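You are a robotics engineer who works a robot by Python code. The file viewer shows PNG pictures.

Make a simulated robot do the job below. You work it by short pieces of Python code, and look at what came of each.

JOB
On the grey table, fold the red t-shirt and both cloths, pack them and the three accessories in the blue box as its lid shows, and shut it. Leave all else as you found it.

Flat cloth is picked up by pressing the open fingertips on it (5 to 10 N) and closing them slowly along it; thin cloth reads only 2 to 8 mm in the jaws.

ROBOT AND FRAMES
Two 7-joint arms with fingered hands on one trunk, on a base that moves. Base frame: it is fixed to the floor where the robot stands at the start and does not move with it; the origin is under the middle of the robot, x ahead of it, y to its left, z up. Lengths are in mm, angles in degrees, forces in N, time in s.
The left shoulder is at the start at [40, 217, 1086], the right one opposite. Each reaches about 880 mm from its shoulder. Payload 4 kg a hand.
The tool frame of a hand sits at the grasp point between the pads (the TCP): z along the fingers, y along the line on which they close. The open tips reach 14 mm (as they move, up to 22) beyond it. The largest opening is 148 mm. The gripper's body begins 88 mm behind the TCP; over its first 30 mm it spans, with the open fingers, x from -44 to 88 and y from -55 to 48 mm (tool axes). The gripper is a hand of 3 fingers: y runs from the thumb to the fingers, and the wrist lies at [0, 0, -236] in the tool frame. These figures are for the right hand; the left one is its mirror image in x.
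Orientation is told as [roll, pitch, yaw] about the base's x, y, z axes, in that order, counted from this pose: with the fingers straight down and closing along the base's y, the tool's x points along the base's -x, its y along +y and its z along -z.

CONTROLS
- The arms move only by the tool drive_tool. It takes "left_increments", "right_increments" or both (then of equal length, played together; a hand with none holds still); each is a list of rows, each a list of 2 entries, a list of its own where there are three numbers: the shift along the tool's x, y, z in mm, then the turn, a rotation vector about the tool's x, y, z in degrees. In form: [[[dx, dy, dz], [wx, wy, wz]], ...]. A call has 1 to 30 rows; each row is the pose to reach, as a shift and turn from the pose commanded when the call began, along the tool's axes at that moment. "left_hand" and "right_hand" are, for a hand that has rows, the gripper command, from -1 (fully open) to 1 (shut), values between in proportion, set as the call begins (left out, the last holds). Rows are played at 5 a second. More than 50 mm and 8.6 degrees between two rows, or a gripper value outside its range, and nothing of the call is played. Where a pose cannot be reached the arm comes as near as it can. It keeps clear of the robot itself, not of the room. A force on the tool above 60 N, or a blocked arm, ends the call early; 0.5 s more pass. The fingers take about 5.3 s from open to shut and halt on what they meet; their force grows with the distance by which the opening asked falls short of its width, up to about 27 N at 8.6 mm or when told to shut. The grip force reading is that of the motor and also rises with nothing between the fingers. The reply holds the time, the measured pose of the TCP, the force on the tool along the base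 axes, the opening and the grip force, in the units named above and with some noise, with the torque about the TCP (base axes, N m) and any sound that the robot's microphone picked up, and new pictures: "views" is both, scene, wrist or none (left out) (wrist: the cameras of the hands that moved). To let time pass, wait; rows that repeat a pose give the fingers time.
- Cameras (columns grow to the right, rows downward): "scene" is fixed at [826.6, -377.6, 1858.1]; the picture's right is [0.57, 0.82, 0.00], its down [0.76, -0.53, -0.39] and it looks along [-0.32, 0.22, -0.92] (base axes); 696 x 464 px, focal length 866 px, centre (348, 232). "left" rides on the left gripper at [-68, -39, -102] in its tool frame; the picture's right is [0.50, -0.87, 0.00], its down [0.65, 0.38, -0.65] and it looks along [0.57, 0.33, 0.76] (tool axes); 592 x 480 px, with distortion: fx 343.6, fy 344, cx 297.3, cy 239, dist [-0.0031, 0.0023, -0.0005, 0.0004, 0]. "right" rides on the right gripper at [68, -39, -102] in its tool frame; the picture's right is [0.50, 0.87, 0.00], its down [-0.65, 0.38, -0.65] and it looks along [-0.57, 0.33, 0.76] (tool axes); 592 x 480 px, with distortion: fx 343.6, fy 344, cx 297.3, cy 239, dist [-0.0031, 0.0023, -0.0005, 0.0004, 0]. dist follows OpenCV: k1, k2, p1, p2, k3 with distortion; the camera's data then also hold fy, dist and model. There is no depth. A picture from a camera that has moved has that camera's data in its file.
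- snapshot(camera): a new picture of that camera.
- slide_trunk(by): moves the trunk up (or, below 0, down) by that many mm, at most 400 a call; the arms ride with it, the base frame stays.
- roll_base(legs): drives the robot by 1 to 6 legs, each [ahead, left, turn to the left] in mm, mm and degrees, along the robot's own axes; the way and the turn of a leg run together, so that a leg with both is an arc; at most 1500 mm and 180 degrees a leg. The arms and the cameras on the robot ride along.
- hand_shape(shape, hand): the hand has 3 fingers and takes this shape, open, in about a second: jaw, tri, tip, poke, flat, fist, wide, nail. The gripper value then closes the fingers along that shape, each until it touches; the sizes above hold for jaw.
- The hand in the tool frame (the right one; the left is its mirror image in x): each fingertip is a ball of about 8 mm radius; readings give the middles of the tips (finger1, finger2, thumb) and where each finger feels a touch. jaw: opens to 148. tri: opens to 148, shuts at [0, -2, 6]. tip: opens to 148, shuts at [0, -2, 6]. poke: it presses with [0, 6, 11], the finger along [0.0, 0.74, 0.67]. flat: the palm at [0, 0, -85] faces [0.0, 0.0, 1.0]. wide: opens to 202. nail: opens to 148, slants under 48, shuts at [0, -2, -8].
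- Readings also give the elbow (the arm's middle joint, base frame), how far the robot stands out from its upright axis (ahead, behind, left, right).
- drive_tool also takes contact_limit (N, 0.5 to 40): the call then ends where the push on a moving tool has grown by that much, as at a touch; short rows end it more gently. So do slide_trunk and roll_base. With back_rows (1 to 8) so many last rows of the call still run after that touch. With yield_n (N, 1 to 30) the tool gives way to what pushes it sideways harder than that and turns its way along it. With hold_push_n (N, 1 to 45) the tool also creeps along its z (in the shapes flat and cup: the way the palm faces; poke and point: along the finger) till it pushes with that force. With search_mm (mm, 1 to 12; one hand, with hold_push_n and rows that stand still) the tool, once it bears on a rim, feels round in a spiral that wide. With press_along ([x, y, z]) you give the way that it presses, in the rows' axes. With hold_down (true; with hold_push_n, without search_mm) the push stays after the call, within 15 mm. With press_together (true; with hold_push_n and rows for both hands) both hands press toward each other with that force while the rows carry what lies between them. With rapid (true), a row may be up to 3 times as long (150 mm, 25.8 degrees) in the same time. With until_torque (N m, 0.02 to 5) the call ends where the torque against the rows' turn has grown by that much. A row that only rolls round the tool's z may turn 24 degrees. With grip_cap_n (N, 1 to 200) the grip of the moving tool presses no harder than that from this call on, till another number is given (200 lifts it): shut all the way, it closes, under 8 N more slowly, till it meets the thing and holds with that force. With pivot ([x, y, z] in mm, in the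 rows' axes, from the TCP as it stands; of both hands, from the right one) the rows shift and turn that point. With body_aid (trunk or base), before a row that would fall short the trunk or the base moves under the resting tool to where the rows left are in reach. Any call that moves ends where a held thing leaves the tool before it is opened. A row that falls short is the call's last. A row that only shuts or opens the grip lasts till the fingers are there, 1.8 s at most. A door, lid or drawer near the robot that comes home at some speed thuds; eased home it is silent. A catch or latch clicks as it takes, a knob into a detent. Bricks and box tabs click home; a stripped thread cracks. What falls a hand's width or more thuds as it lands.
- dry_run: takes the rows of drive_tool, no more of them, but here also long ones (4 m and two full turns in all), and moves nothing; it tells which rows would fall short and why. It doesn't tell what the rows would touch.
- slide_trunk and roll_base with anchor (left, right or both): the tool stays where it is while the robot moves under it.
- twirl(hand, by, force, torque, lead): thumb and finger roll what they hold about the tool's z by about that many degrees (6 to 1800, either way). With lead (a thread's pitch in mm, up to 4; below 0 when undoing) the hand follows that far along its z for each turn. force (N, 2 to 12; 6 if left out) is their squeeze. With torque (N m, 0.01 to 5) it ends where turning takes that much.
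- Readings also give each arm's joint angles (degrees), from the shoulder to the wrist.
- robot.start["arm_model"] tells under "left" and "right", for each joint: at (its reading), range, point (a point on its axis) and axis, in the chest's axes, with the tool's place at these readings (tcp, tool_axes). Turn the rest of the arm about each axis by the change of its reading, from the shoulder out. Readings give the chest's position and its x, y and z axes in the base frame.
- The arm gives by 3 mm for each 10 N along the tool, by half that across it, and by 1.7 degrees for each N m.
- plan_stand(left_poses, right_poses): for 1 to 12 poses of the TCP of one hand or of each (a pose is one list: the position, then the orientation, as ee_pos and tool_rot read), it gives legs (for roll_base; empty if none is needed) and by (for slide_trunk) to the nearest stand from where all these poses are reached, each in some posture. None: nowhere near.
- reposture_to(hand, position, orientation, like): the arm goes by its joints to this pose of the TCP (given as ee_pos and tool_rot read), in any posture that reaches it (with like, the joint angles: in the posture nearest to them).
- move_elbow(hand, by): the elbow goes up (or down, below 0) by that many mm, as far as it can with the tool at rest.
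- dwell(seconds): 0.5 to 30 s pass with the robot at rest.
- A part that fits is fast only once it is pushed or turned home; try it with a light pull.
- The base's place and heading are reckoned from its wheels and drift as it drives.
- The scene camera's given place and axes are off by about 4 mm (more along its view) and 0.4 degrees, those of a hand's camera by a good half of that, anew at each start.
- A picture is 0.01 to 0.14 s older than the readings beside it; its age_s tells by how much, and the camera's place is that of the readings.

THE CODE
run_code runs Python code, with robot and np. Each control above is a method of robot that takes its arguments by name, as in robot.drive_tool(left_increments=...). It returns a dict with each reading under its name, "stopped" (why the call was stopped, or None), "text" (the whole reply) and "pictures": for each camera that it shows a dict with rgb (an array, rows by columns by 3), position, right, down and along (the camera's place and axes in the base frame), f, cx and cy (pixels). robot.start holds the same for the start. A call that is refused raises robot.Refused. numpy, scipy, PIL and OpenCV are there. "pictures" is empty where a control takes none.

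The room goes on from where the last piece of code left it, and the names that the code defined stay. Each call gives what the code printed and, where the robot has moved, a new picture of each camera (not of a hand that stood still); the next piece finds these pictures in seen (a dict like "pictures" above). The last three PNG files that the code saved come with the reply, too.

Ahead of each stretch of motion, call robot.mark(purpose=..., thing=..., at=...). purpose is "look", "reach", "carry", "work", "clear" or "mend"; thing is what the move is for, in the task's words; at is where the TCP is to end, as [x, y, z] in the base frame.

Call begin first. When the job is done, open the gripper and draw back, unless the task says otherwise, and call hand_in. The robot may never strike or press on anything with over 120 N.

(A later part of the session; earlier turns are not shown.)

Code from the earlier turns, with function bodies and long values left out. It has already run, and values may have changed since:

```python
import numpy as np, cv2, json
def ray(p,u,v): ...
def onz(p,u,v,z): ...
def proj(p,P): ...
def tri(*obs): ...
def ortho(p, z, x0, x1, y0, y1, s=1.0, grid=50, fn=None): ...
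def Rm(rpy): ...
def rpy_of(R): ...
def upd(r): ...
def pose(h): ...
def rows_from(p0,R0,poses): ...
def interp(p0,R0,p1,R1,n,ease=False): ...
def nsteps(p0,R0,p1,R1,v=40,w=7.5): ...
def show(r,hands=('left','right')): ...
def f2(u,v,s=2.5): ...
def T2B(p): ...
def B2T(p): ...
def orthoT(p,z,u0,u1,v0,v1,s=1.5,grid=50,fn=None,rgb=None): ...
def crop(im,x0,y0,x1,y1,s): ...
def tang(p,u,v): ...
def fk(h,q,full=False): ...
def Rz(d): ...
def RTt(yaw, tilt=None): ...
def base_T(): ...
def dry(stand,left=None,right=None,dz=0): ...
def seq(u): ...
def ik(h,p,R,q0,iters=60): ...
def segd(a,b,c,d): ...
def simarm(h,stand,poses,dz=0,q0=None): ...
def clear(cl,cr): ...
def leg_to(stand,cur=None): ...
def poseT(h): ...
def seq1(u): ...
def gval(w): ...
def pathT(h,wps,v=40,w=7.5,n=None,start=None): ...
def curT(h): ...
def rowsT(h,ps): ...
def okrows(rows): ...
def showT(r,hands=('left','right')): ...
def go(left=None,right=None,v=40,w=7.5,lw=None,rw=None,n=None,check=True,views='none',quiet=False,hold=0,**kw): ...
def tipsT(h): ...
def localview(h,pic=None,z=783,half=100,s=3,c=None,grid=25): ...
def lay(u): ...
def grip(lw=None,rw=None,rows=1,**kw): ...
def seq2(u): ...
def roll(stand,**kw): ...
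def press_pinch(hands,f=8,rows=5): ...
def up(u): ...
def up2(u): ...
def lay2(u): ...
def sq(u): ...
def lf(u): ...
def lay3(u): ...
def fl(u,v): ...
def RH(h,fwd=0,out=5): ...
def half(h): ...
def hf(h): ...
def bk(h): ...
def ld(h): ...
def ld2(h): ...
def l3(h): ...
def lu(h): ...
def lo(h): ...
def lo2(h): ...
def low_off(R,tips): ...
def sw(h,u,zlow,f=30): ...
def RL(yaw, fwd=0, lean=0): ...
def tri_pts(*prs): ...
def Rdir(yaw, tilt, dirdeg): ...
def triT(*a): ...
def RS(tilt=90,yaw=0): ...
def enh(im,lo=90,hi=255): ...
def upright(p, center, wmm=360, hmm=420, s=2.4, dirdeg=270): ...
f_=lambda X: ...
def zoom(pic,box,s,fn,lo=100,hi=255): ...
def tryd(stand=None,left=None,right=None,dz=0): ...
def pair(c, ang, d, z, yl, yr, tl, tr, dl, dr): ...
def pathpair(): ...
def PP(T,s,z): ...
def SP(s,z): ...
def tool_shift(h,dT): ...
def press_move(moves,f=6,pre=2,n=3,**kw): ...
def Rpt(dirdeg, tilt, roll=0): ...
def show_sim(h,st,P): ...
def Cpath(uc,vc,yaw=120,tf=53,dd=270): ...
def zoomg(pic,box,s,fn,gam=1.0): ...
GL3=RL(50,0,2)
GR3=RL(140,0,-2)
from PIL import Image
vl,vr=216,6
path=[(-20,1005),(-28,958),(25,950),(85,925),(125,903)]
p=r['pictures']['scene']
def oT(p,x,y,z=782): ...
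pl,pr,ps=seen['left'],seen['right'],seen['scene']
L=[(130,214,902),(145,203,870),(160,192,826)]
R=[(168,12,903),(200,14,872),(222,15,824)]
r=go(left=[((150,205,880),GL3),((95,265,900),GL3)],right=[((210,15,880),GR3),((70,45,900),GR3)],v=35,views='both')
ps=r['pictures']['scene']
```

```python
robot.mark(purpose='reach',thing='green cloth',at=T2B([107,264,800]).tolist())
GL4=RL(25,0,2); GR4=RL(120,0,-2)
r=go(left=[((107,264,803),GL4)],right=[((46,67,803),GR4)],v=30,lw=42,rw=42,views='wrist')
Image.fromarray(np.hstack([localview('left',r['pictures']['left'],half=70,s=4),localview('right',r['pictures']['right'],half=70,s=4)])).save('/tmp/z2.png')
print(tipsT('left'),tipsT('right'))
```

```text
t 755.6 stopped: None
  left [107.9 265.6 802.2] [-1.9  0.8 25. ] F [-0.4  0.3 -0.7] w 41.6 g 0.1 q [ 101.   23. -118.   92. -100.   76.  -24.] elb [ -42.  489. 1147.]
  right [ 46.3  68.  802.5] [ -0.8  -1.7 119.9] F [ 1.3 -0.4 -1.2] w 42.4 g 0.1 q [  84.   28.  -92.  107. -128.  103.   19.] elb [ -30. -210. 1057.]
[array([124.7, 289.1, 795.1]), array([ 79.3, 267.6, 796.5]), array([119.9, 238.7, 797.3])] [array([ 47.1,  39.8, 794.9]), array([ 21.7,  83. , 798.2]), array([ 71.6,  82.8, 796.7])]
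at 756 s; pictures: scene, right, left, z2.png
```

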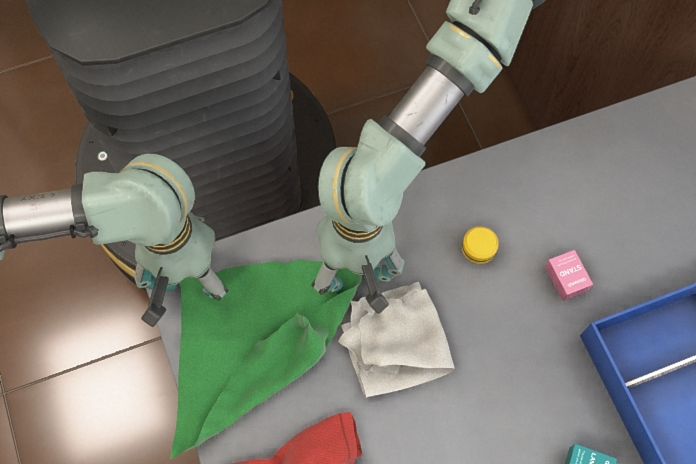

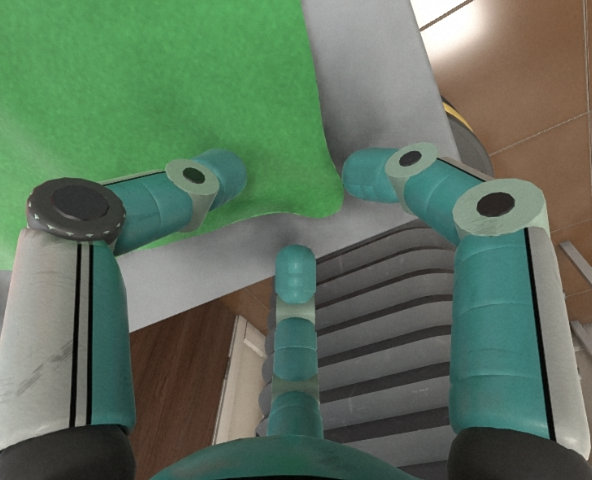

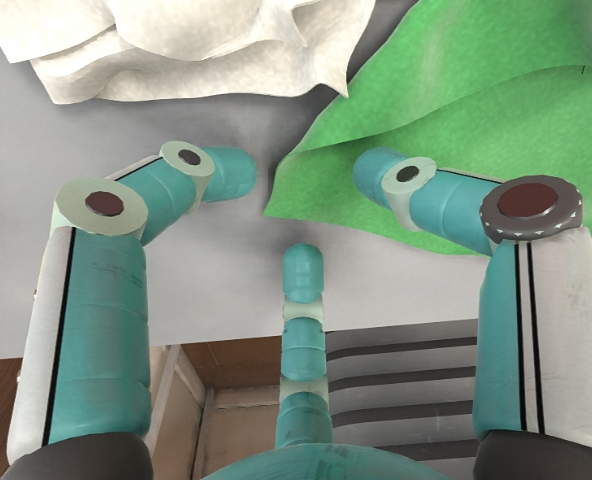

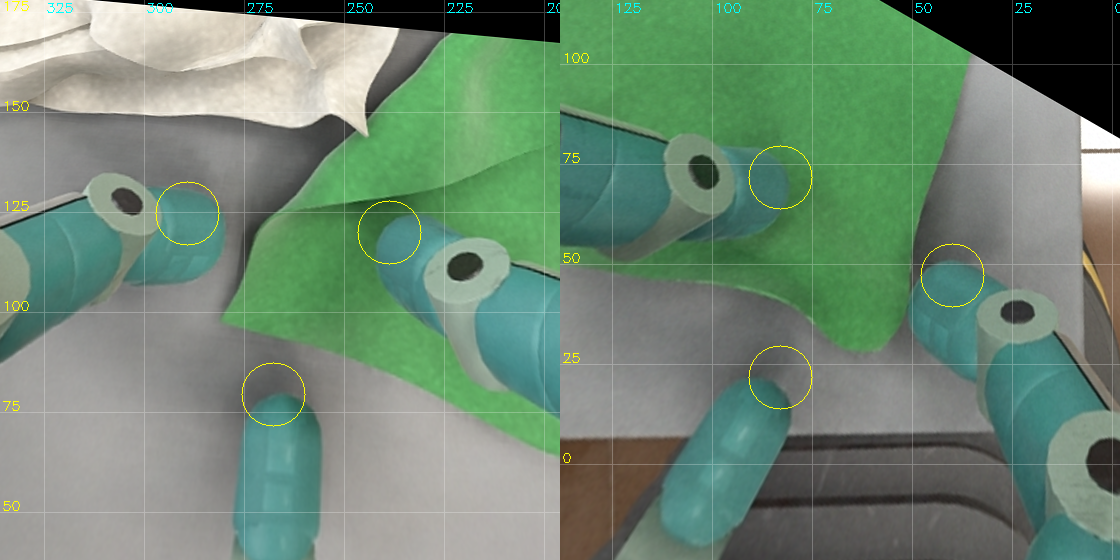

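```python
robot.mark(purpose='work',thing='green cloth',at=T2B([100,250,830]).tolist())
go(left=[((104,262,797),GL4)],right=[((46,67,797),GR4)],n=1,quiet=True)
r=press_move({'left':[-4,-13,0],'right':[4,13,0]},f=6,pre=3,n=2)
r=press_pinch(['left','right'],f=7,rows=4)
pL=poseT('left')[0]; pR=poseT('right')[0]
r=go(left=[((pL[0],pL[1],835),GL4)],right=[((pR[0],pR[1],835),GR4)],v=15,views='both')
print(tipsT('left'),tipsT('right'))
```

```text
t 758.0 stopped: None
  left [100.9 250.6 795.4] [-1.7  0.5 25. ] F [0.7 1.8 5.8] w 43.2 g 0.0 q [ 101.   22. -118.   93. -101.   76.  -21.] elb [ -37.  477. 1143.]
  right [ 50.7  80.5 795.5] [ -0.7  -1.2 119.8] F [ 0.9 -3.2  6.8] w 42.4 g 0.1 q [  84.   25.  -92.  105. -129.  103.   19.] elb [ -26. -194. 1053.]
t 759.3 stopped: None
  left [101.1 250.1 795.9] [-1.8  0.4 25. ] F [0.9 1.7 6.7] w 42.1 g 0.1 q [ 101.   22. -118.   93. -102.   76.  -21.] elb [ -37.  477. 1143.]
  right [ 50.7  81.3 795.2] [ -0.8  -1.3 119.8] F [ 2.  -2.1  6.6] w 41.9 g 0.0 q [  84.   25.  -92.  105. -129.  103.   19.] elb [ -26. -194. 1053.]
t 762.4 stopped: None
  left [100.4 248.9 796.8] [-2.1  0.8 25. ] F [0.4 0.1 7.4] w 0.0 g 27.5 q [ 101.   22. -118.   93. -101.   75.  -21.] elb [ -38.  478. 1143.]
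  right [ 51.2  81.7 794.8] [ -1.1  -1.6 119.9] F [2.3 0.2 4.6] w 1.4 g 27.0 q [  83.   26.  -92.  105. -129.  102.   19.] elb [ -27. -195. 1052.]
[[[-7.3, 5.6, 6.0], [3.1, 4.1, 4.2], [-0.1, -7.5, 6.7]], [[7.6, 4.8, 5.9], [-6.1, 4.1, 4.4], [0.2, -7.8, 5.1]]]
t 763.9 stopped: None
  left [100. 249. 831.] [-1.9  0.9 25. ] F [-0.4 -2.9 -0.5] w 0.0 g 26.9 q [ 104.   22. -117.   94.  -99.   79.  -23.] elb [ -43.  481. 1165.]
  right [ 50.6  81.6 831.3] [ -0.9  -1.7 119.9] F [ 1.8  2.3 -2.8] w 1.4 g 27.4 q [  87.   26.  -91.  106. -126.  105.   18.] elb [ -24. -197. 1076.]
[array([104.5, 256.4, 825.3]), array([ 95.8, 249.5, 827.8]), array([103.9, 241.6, 825.4])] [array([ 50.2,  72.8, 825.1]), array([ 44.,  85., 827.]), array([ 57.4,  85.5, 826.3])]
at 764 s; pictures: scene, right, left
```

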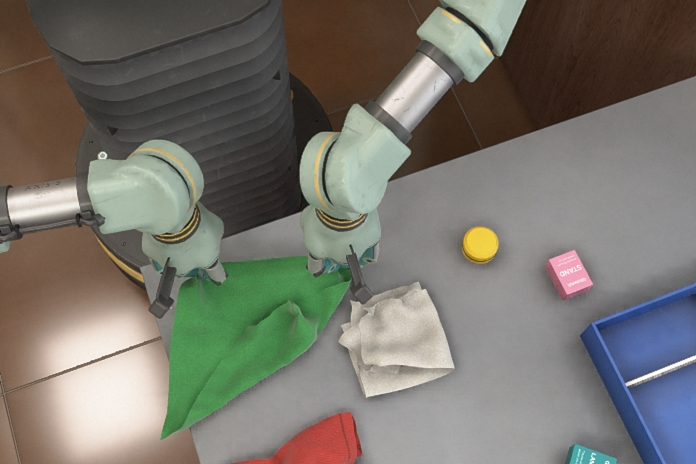

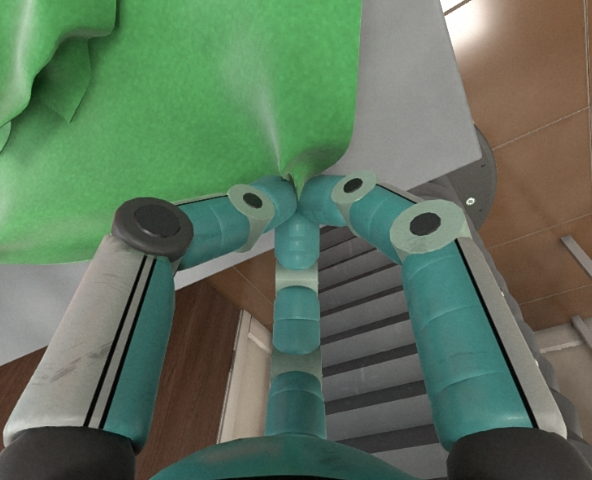

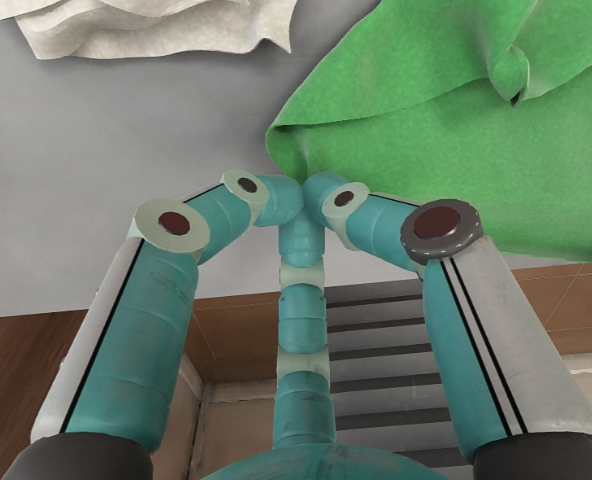

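```python
robot.mark(purpose='carry',thing='green cloth',at=T2B([20,128,1040]).tolist())
def pair(c,z,ang,sp):
    d=np.array([np.cos(np.radians(ang)),np.sin(np.radians(ang))])
    a=np.array(c)+d*sp/2; b=np.array(c)-d*sp/2
    return (a[0],a[1],z),(b[0],b[1],z)
L=[];R=[]
for c,z,ang in [((78,158),890,76),((70,145),960,82),((45,133),1020,88),((10,128),1045,90)]:
    a,b=pair(c,z,ang,174)
    L.append((a,RL(25+ang-73.5,0,3))); R.append((b,RL(120+ang-73.5,0,-3)))
GL5=L[-1][1]; GR5=R[-1][1]
r=go(left=L,right=R,v=25,views='both',hold=2)
zoom(r['pictures']['scene'],(60,80,360,330),3,'/tmp/z1.png',0)
```

```text
t 767.0 stopped: None
  left [  11.7  214.1 1045.2] [-1.9  2.1 41.3] F [ 0.4 -1.5 -1.1] w 0.0 g 27.2 q [ 127.   23. -105.  103.  -86.   98.   -6.] elb [-103.  483. 1296.]
  right [  10.8   40.2 1041.7] [ -2.1  -2.3 136.4] F [ 1.3  1.9 -2. ] w 1.4 g 27.1 q [ 112.   32.  -84.  108. -107.  120.   -7.] elb [ -65. -236. 1219.]
at 767 s; pictures: scene, right, left, z1.png
```

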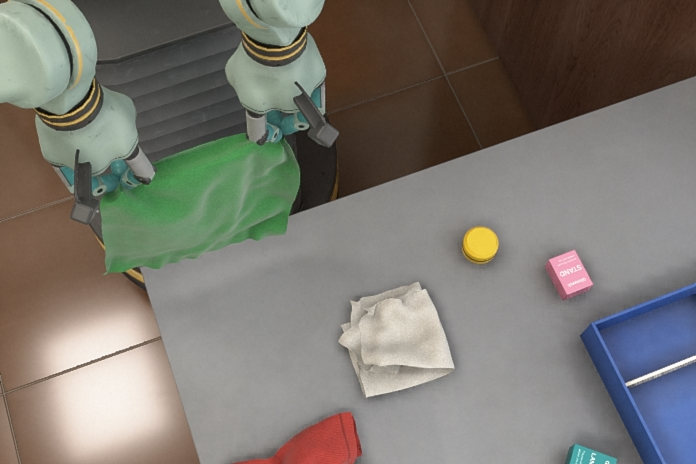

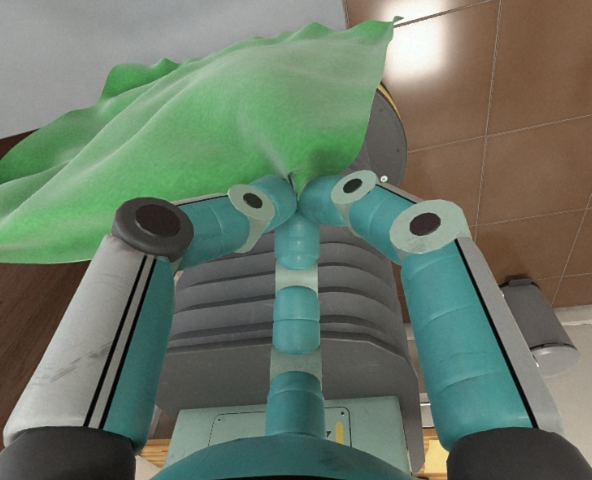

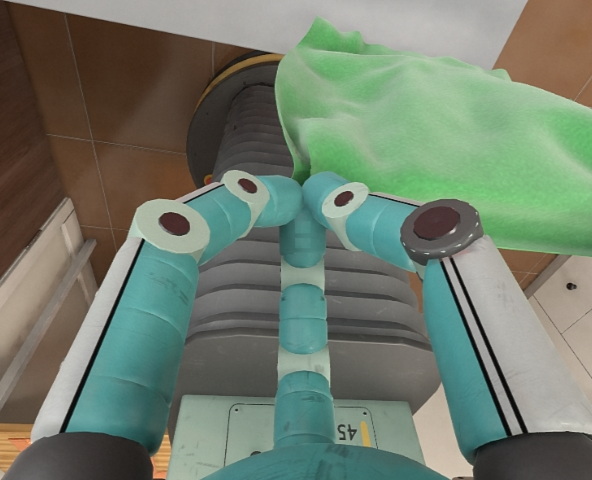

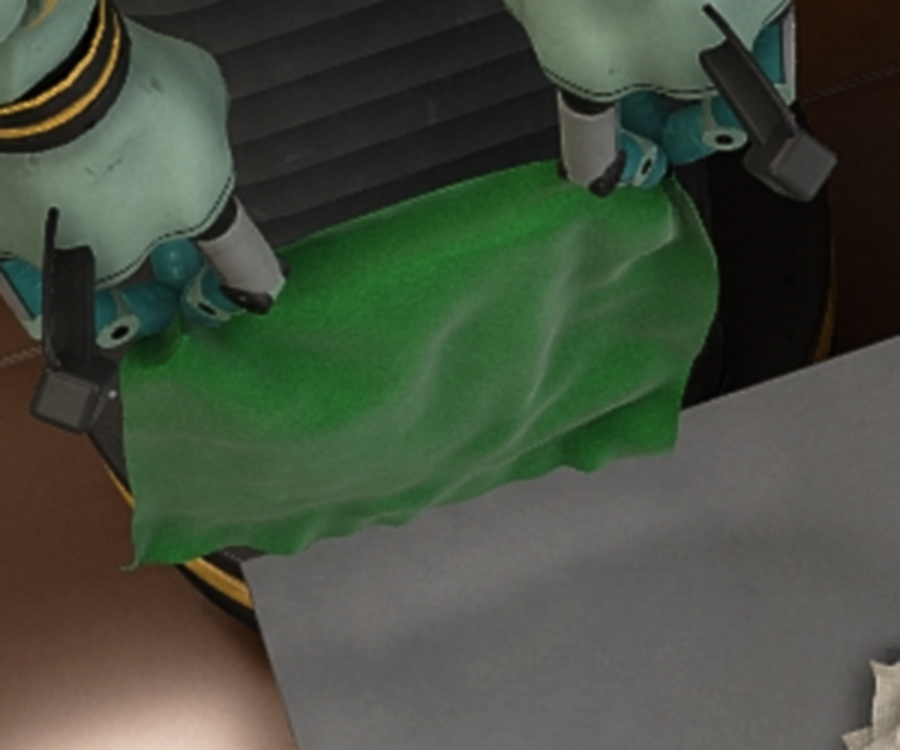

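```python
pl,pr,ps=seen['left'],seen['right'],seen['scene']
print('right lower',triT((ps,102,270),(pr,402,18)))
print('left lower',triT((ps,286,231),(pl,317,17)))
print('left lower2',triT((ps,286,231),(pr,112,66)))
```

```text
right lower (array([ 36.4, -28.5, 890.8]), [4.3, 4.3])
left lower (array([ 45.9, 194.2, 837.3]), [2.1, 2.1])
left lower2 (array([ 50.1, 192. , 855. ]), [2.0, 2.0])
at 767 s; pictures: none, as the robot has not moved
```

```python
def snaps(cams=('scene','left','right')):
    out={}
    for c in cams:
        out[c]=robot.snapshot(camera=c)['pictures'][c]
    return out
S=snaps()
zoom(S['scene'],(60,80,360,330),3,'/tmp/z1.png',0)
Image.fromarray(S['left']['rgb']).save('/tmp/s_left.png');Image.fromarray(S['right']['rgb']).save('/tmp/s_right.png')
```

```text
at 769 s; pictures: z1.png, s_left.png, s_right.png
```

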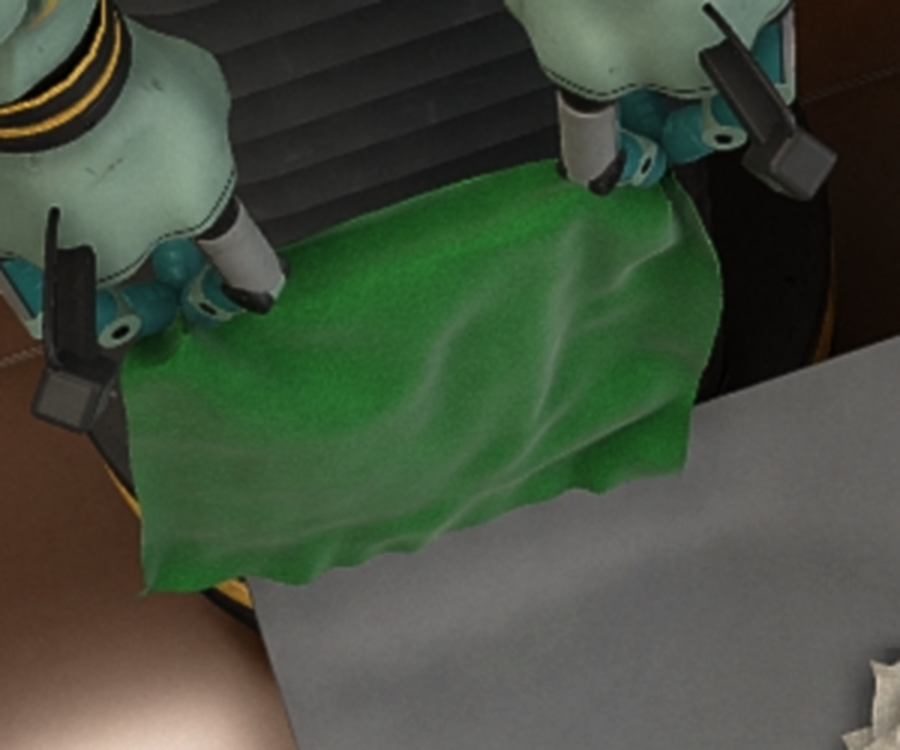

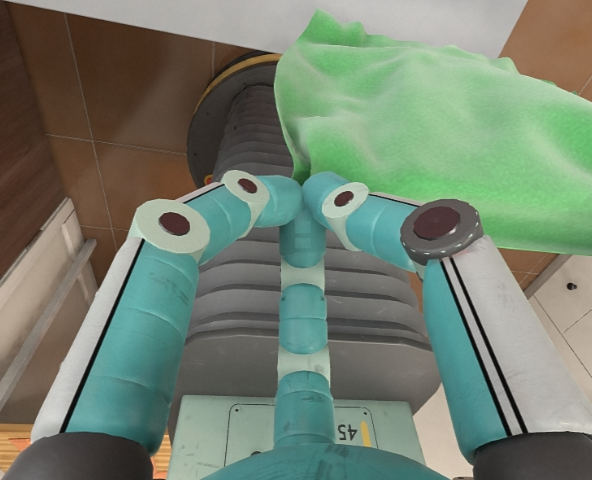

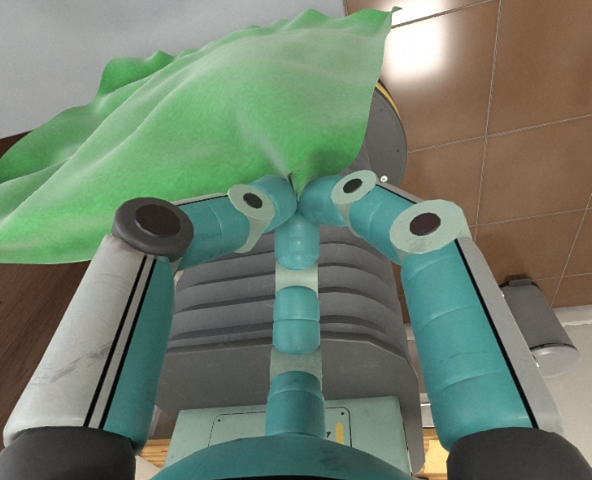

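```python
ps,pl,pr=S['scene'],S['left'],S['right']
print('right lower',triT((ps,60+140/3,80+595/3),(pr,401,8)), triT((ps,60+150/3,80+590/3),(pr,390,11)))
print('left lower',triT((ps,60+684/3,80+470/3),(pl,318,9)))
print('left lower2',triT((ps,60+684/3,80+470/3),(pr,110,60)), triT((pl,318,9),(pr,110,60)))
for z in (820,840,860,880): print(z,oT(ps,60+140/3,80+595/3,z),oT(pr,401,8,z))
```

```text
right lower (array([ 37.2, -30.9, 865.2]), [3.2, 3.2]) (array([ 38.2, -24.5, 869.5]), [4.6, 4.6])
left lower (array([ 50.4, 194.1, 829.2]), [1.5, 1.5])
left lower2 (array([ 54.8, 192.9, 850.3]), [3.5, 3.5]) (array([ 52.3, 197.4, 846.7]), [1.0, 1.0])
820 [ 16.8 -40.8 820. ] [ 29.3 -34.9 820. ]
840 [ 25.7 -37.9 840. ] [ 32.9 -31.7 840. ]
860 [ 34.5 -34.9 860. ] [ 36.5 -28.5 860. ]
880 [ 43.3 -32.  880. ] [ 40.1 -25.3 880. ]
at 769 s; pictures: none, as the robot has not moved
```

```python
robot.mark(purpose='work',thing='green cloth',at=T2B([120,115,890]).tolist())
vl,vr=203,30
path=[(-38,1005),(-50,950),(8,943),(68,920),(122,893)]
dz=[-12,-17,-15,-10,-6]; du=[0,0,-5,-10,-14]
r=go(left=[((u,vl,z),GL5) for u,z in path],right=[((u+b,vr,z+a),GR5) for (u,z),a,b in zip(path,dz,du)],v=22,views='both')
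ps=r['pictures']['scene']
zoom(ps,(100,150,400,400),3,'/tmp/z1.png',0)
a=orthoT(ps,782,-50,300,-80,370,2,50,fn='/tmp/o1.png')
```

```text
t 772.9 stopped: None
  left [122.5 202.6 893. ] [-1.9  2.1 41.2] F [-0.2 -1.1 -0.9] w 0.0 g 27.2 q [ 109.   15. -114.   84.  -93.   86.  -13.] elb [ -38.  437. 1196.]
  right [107.4  29.9 883.5] [ -2.1  -2.3 136.5] F [ 1.2  1.  -1.8] w 1.4 g 27.1 q [  95.   30.  -92.   95. -118.  105.  -13.] elb [ -37. -225. 1121.]
at 773 s; pictures: scene, right, left, z1.png, o1.png
```

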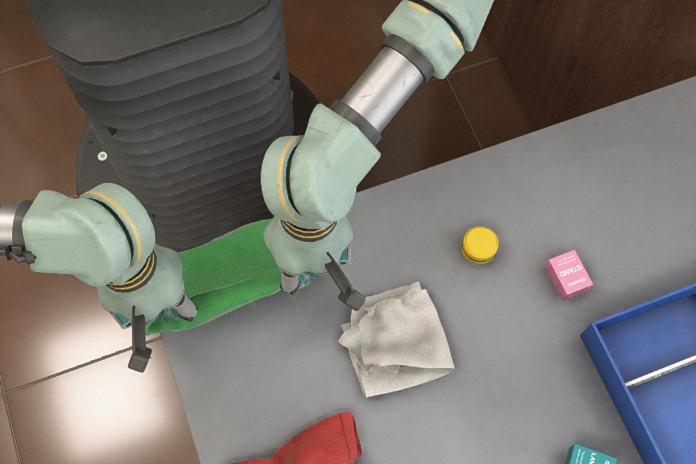

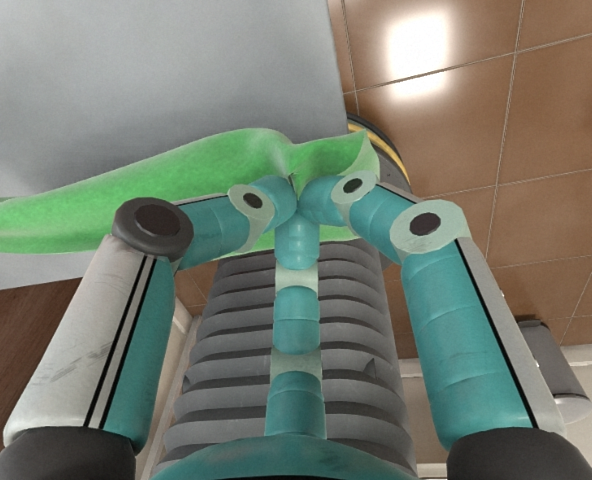

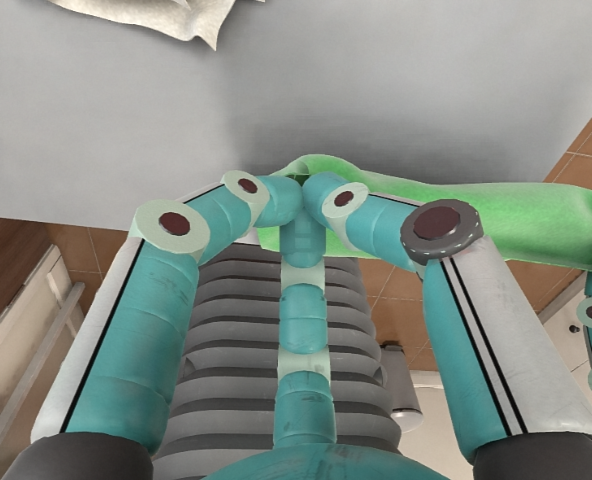

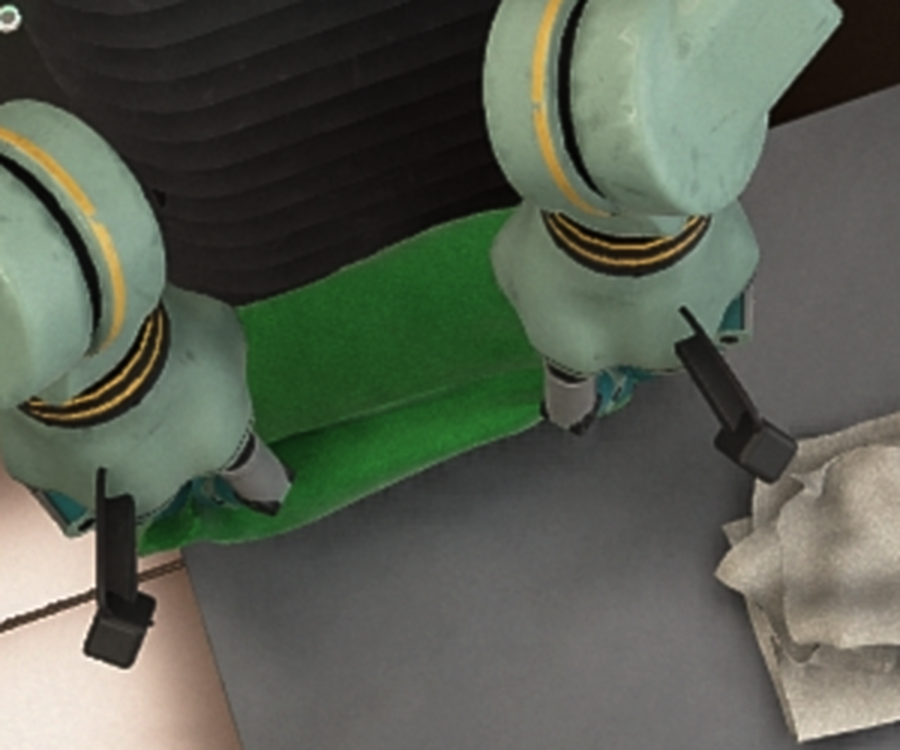

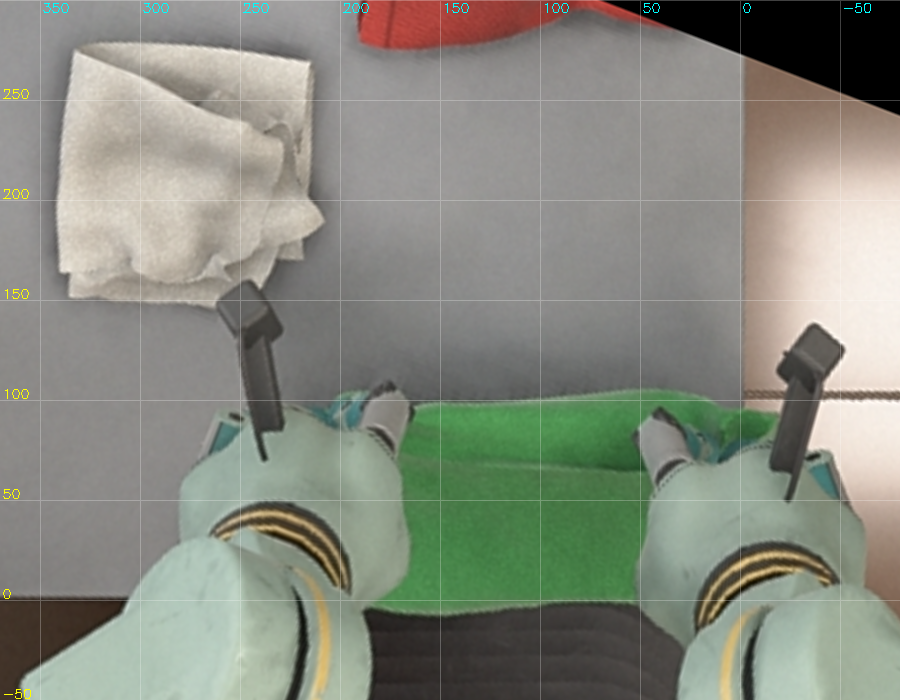

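```python
pl,pr=seen['left'],seen['right']
print('L corner',oT(pl,262,248),oT(pl,256,229),oT(pl,275,172),oT(pl,305,156))
print('R side',oT(pr,355,238),oT(pr,378,165),oT(pr,366,131),oT(pr,255,250))
r=go(left=[((152,203,888),GL5)],right=[((138,30,880),GR5)],v=15,views='both')
ps,pl,pr=r['pictures']['scene'],r['pictures']['left'],r['pictures']['right']
a=orthoT(ps,782,-50,300,-80,370,2,50,fn='/tmp/o1.png')
zoomg(pl,(200,130,450,290),3.5,'/tmp/z2.png')
zoomg(pr,(200,110,450,280),3.5,'/tmp/z3.png')
```

```text
L corner [  2.2 203.6 782. ] [ 22.1 211.  782. ] [ 75.8 204.  782. ] [ 91.5 185.8 782. ]
R side [  3.   14.4 782. ] [ 63.4  -8.2 782. ] [ 88.3  -3.  782. ] [  5.3  95.9 782. ]
t 775.1 stopped: None
  left [152.2 203.2 887.6] [-1.9  2.1 41.2] F [ 0.5 -1.8 -0.9] w 0.0 g 26.9 q [ 107.   13. -114.   75.  -92.   87.  -20.] elb [ -32.  421. 1186.]
  right [137.9  30.1 875.6] [ -2.1  -2.3 136.5] F [ 0.6  1.6 -1.5] w 1.4 g 27.0 q [  95.   28.  -93.   87. -117.  104.  -19.] elb [ -30. -210. 1118.]
at 775 s; pictures: scene, right, left, o1.png, z2.png, z3.png
```

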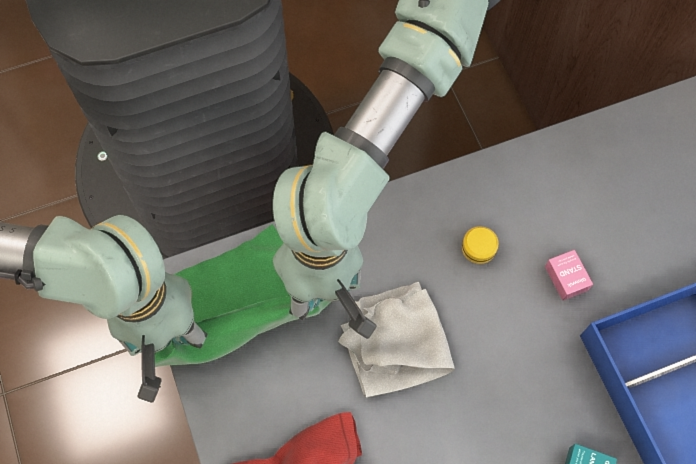

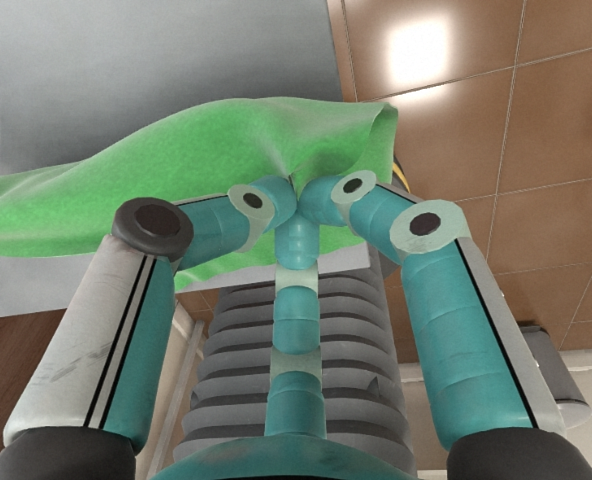

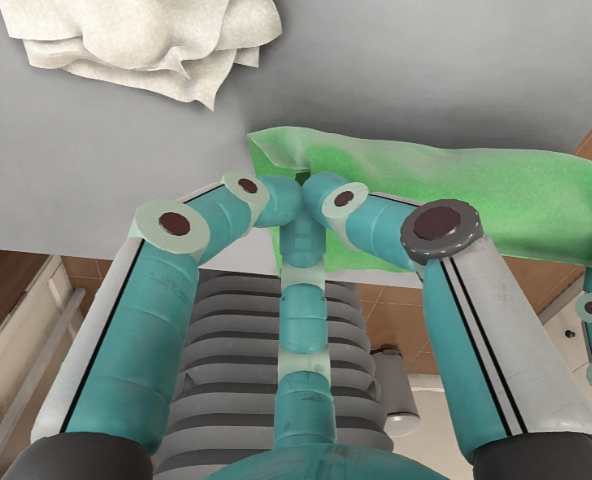

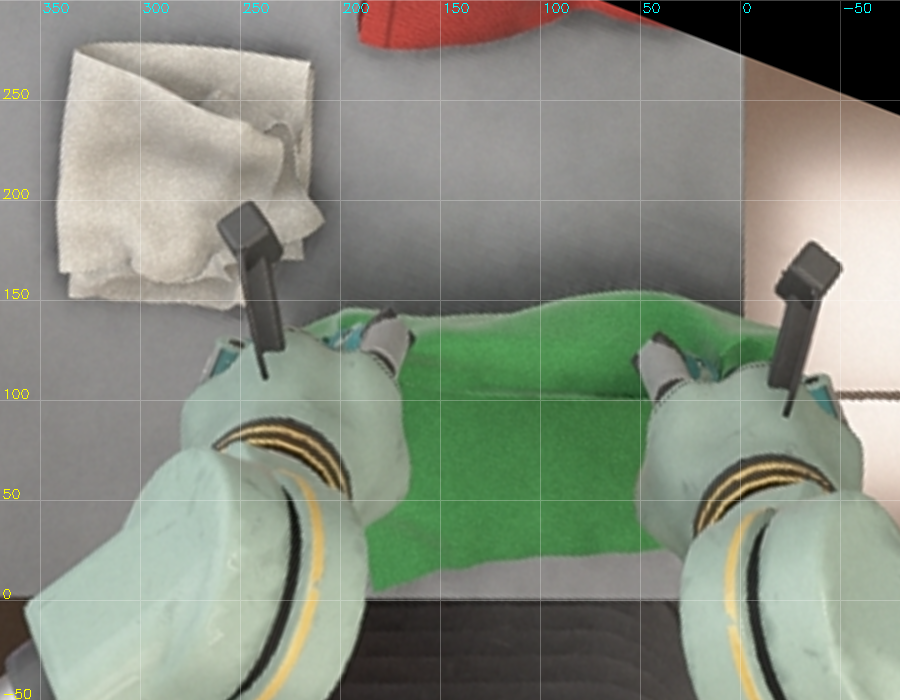

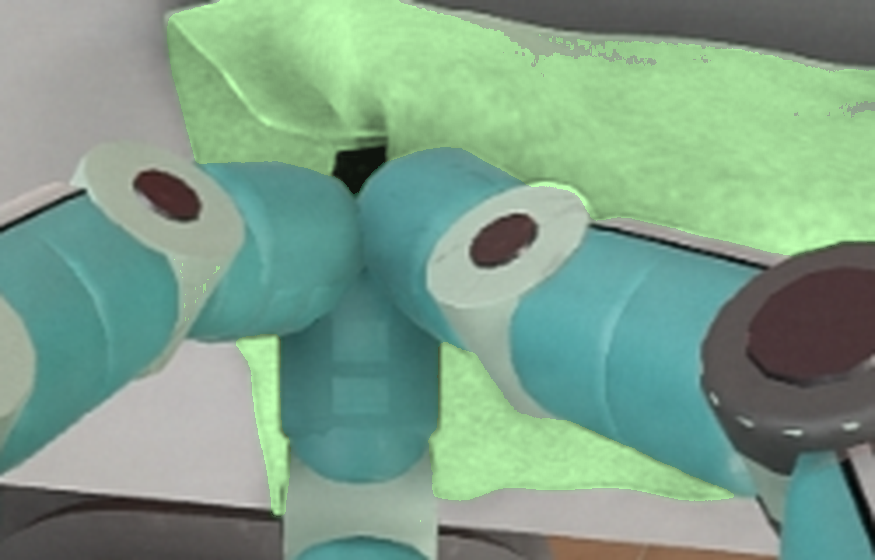

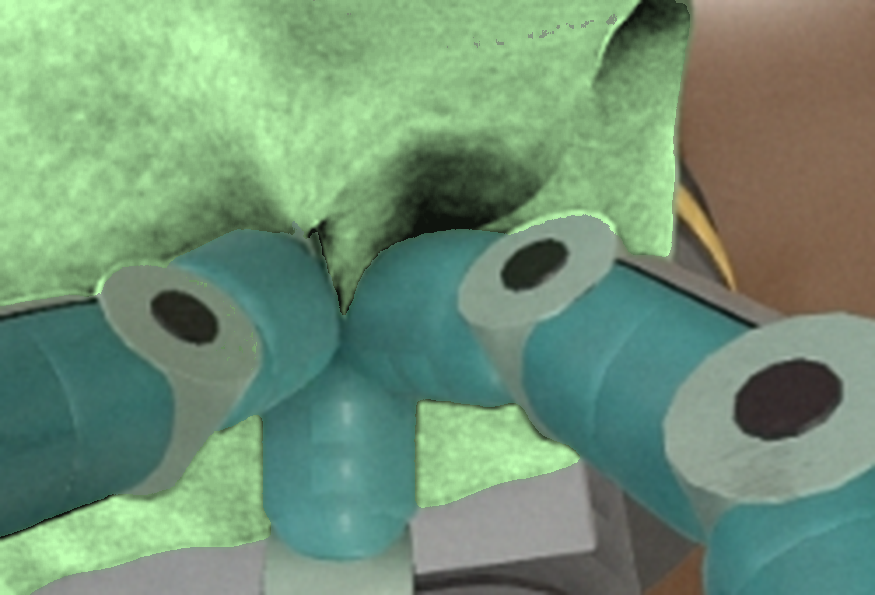

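```python
print('L side',[tuple(oT(pl,x,y)[:2]) for x,y in [(279,277),(269,228),(256,176),(248,135)]])
print('bottom L cam',[tuple(oT(pl,x,y)[:2]) for x,y in [(326,271),(370,270),(408,272)]])
print('bottom R cam',[tuple(oT(pr,x,y)[:2]) for x,y in [(176,292),(212,277),(275,264),(320,255),(365,241)]])
print('R side',[tuple(oT(pr,x,y)[:2]) for x,y in [(391,183),(393,150),(397,110)]])
print('fold',[tuple(oT(pr,x,y,795)[:2]) for x,y in [(385,103),(300,98),(230,98),(150,122),(80,160)]])
```

```text
L side [(np.float64(4.3), np.float64(184.8)), (np.float64(58.9), np.float64(201.6)), (np.float64(103.4), np.float64(217.0)), (np.float64(132.0), np.float64(225.5))]
bottom L cam [(np.float64(18.0), np.float64(145.2)), (np.float64(25.1), np.float64(106.6)), (np.float64(27.6), np.float64(71.4))]
bottom R cam [(np.float64(6.0), np.float64(180.4)), (np.float64(19.1), np.float64(139.4)), (np.float64(24.7), np.float64(81.2)), (np.float64(28.0), np.float64(43.3)), (np.float64(36.2), np.float64(7.2))]
R side [(np.float64(83.8), np.float64(-14.7)), (np.float64(107.2), np.float64(-17.2)), (np.float64(131.3), np.float64(-20.7))]
fold [(np.float64(141.9), np.float64(-13.1)), (np.float64(153.9), np.float64(29.2)), (np.float64(161.9), np.float64(65.1)), (np.float64(159.3), np.float64(113.8)), (np.float64(146.9), np.float64(169.1))]
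at 775 s; pictures: none, as the robot has not moved
```

```python
robot.mark(purpose='mend',thing='green cloth',at=T2B([135,160,890]).tolist())
L=[(105,215,960),(30,238,1030),(-38,248,1015),(-50,248,950),(8,248,943),(68,248,920),(122,248,893),(143,248,889)]
dz=[-10,-15,-17,-17,-15,-10,-6,-6]; du=[-8,0,0,0,-5,-10,-14,-14]
r=go(left=[(p,GL5) for p in L],right=[((p[0]+b,p[1]-173,p[2]+a),GR5) for p,a,b in zip(L,dz,du)],v=22,views='both')
ps,pl,pr=r['pictures']['scene'],r['pictures']['left'],r['pictures']['right']
a=orthoT(ps,782,-50,300,-80,370,2,50,fn='/tmp/o1.png')
zoomg(pl,(200,110,450,290),3.5,'/tmp/z2.png')
zoomg(pr,(200,90,450,280),3.5,'/tmp/z3.png')
```

```text
t 781.4 stopped: None
  left [143.8 248.3 888.4] [-1.9  2.2 41.2] F [ 0.7 -1.5 -0.3] w 0.0 g 27.2 q [ 108.   19. -115.   81.  -93.   86.  -20.] elb [ -43.  463. 1190.]
  right [128.6  75.2 883.4] [ -2.1  -2.  136.5] F [ 0.8  1.7 -2.3] w 1.4 g 27.3 q [  96.   22.  -93.   87. -117.  104.  -14.] elb [ -20. -177. 1124.]
at 781 s; pictures: scene, right, left, o1.png, z2.png, z3.png
```

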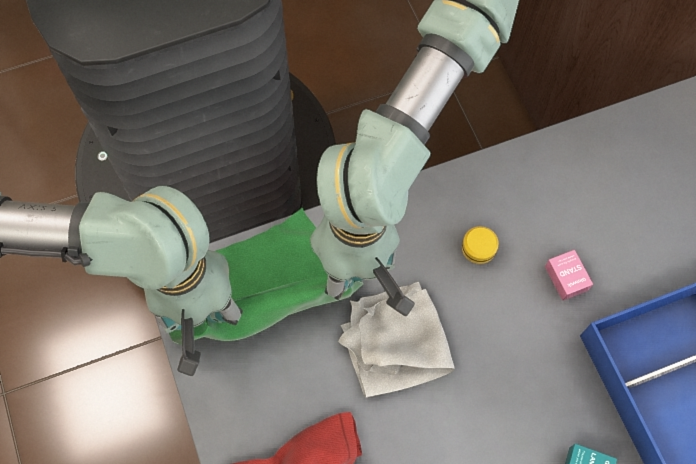

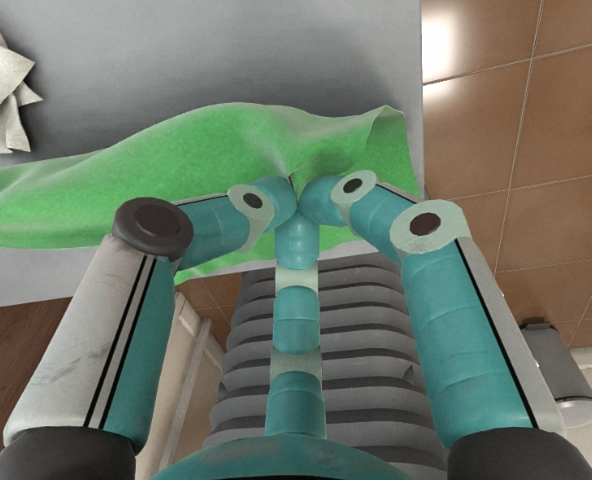

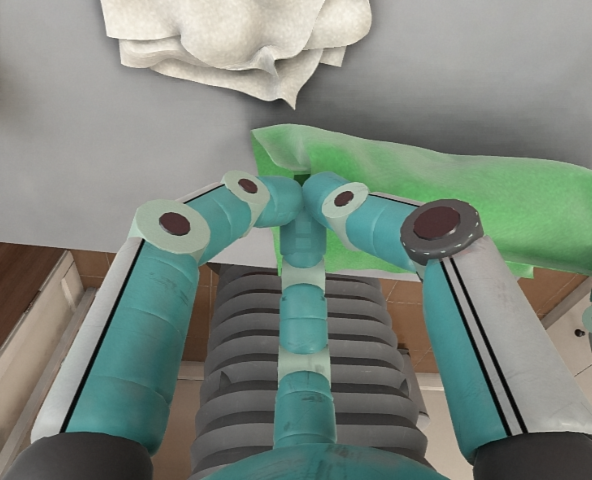

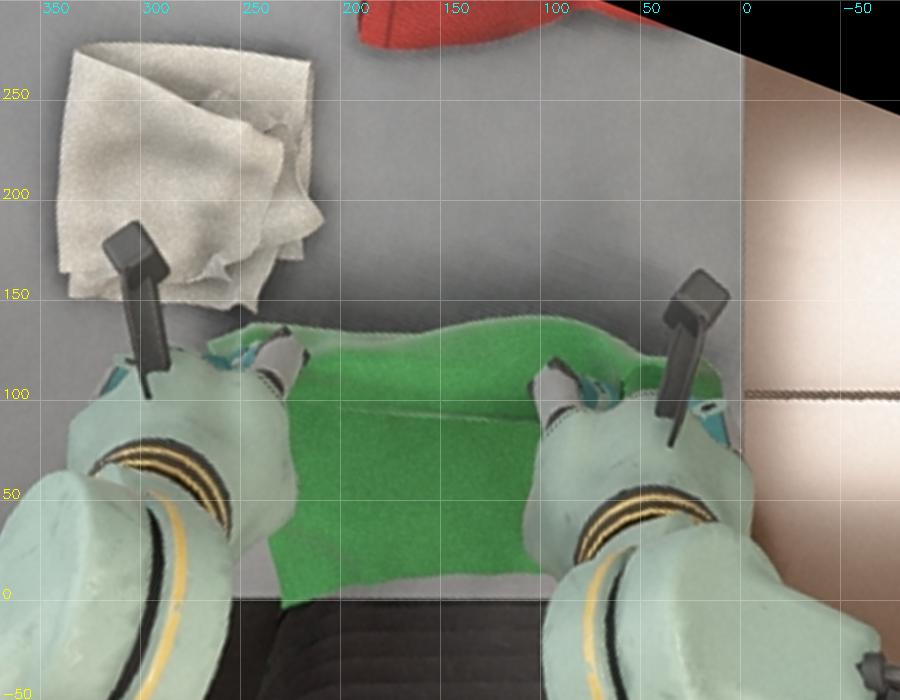

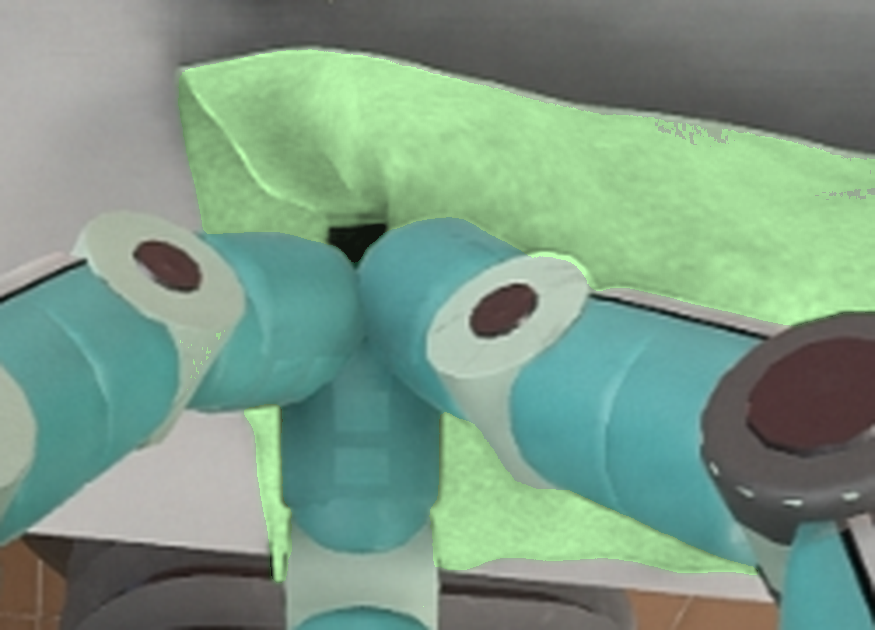

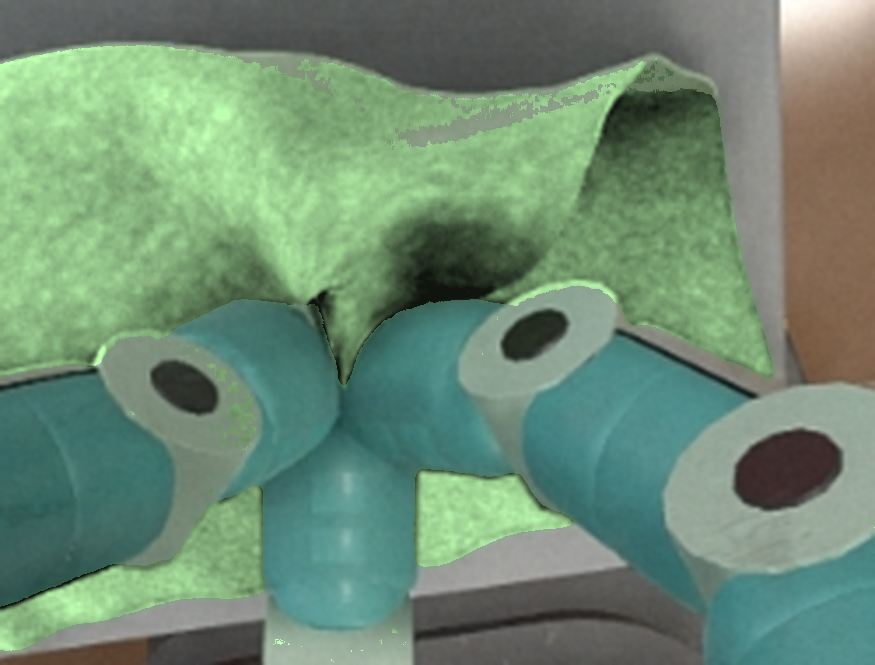

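```python
robot.mark(purpose='work',thing='green cloth',at=T2B([35,130,806]).tolist())
Lp=[(108,241,884),(68,230,864),(36,221,838),(12,215,818),(17,216,807)]
Rp=[(105,68,878),(82,58,858),(62,51,835),(45,47,818),(50,48,807)]
an=[1,5,9,11,11]
r=go(left=[(p,RL(41.5+a,0,3)) for p,a in zip(Lp,an)],right=[(p,RL(136.5+a,0,-3)) for p,a in zip(Rp,an)],v=20,views='both')
GL6=RL(52.5,0,3); GR6=RL(147.5,0,-3)
ps,pl,pr=r['pictures']['scene'],r['pictures']['left'],r['pictures']['right']
a=orthoT(ps,782,-50,300,-80,370,2,50,fn='/tmp/o1.png')
Image.fromarray(np.hstack([localview('left',pl,half=80,s=3.5),localview('right',pr,half=80,s=3.5)])).save('/tmp/z2.png')
```

```text
t 784.1 stopped: None
  left [ 17.2 216.8 807.3] [-1.7  2.3 52.2] F [ 0.4 -0.2 -1.2] w 0.0 g 26.5 q [ 103.   22. -117.  112. -106.   74.   26.] elb [ -41.  479. 1159.]
  right [ 49.4  47.5 807.1] [ -2.3  -1.8 147.6] F [ 1.   1.2 -1.9] w 1.4 g 26.8 q [  88.   31.  -96.  108. -123.   97.   -8.] elb [ -38. -229. 1077.]
at 784 s; pictures: scene, right, left, o1.png, z2.png
```

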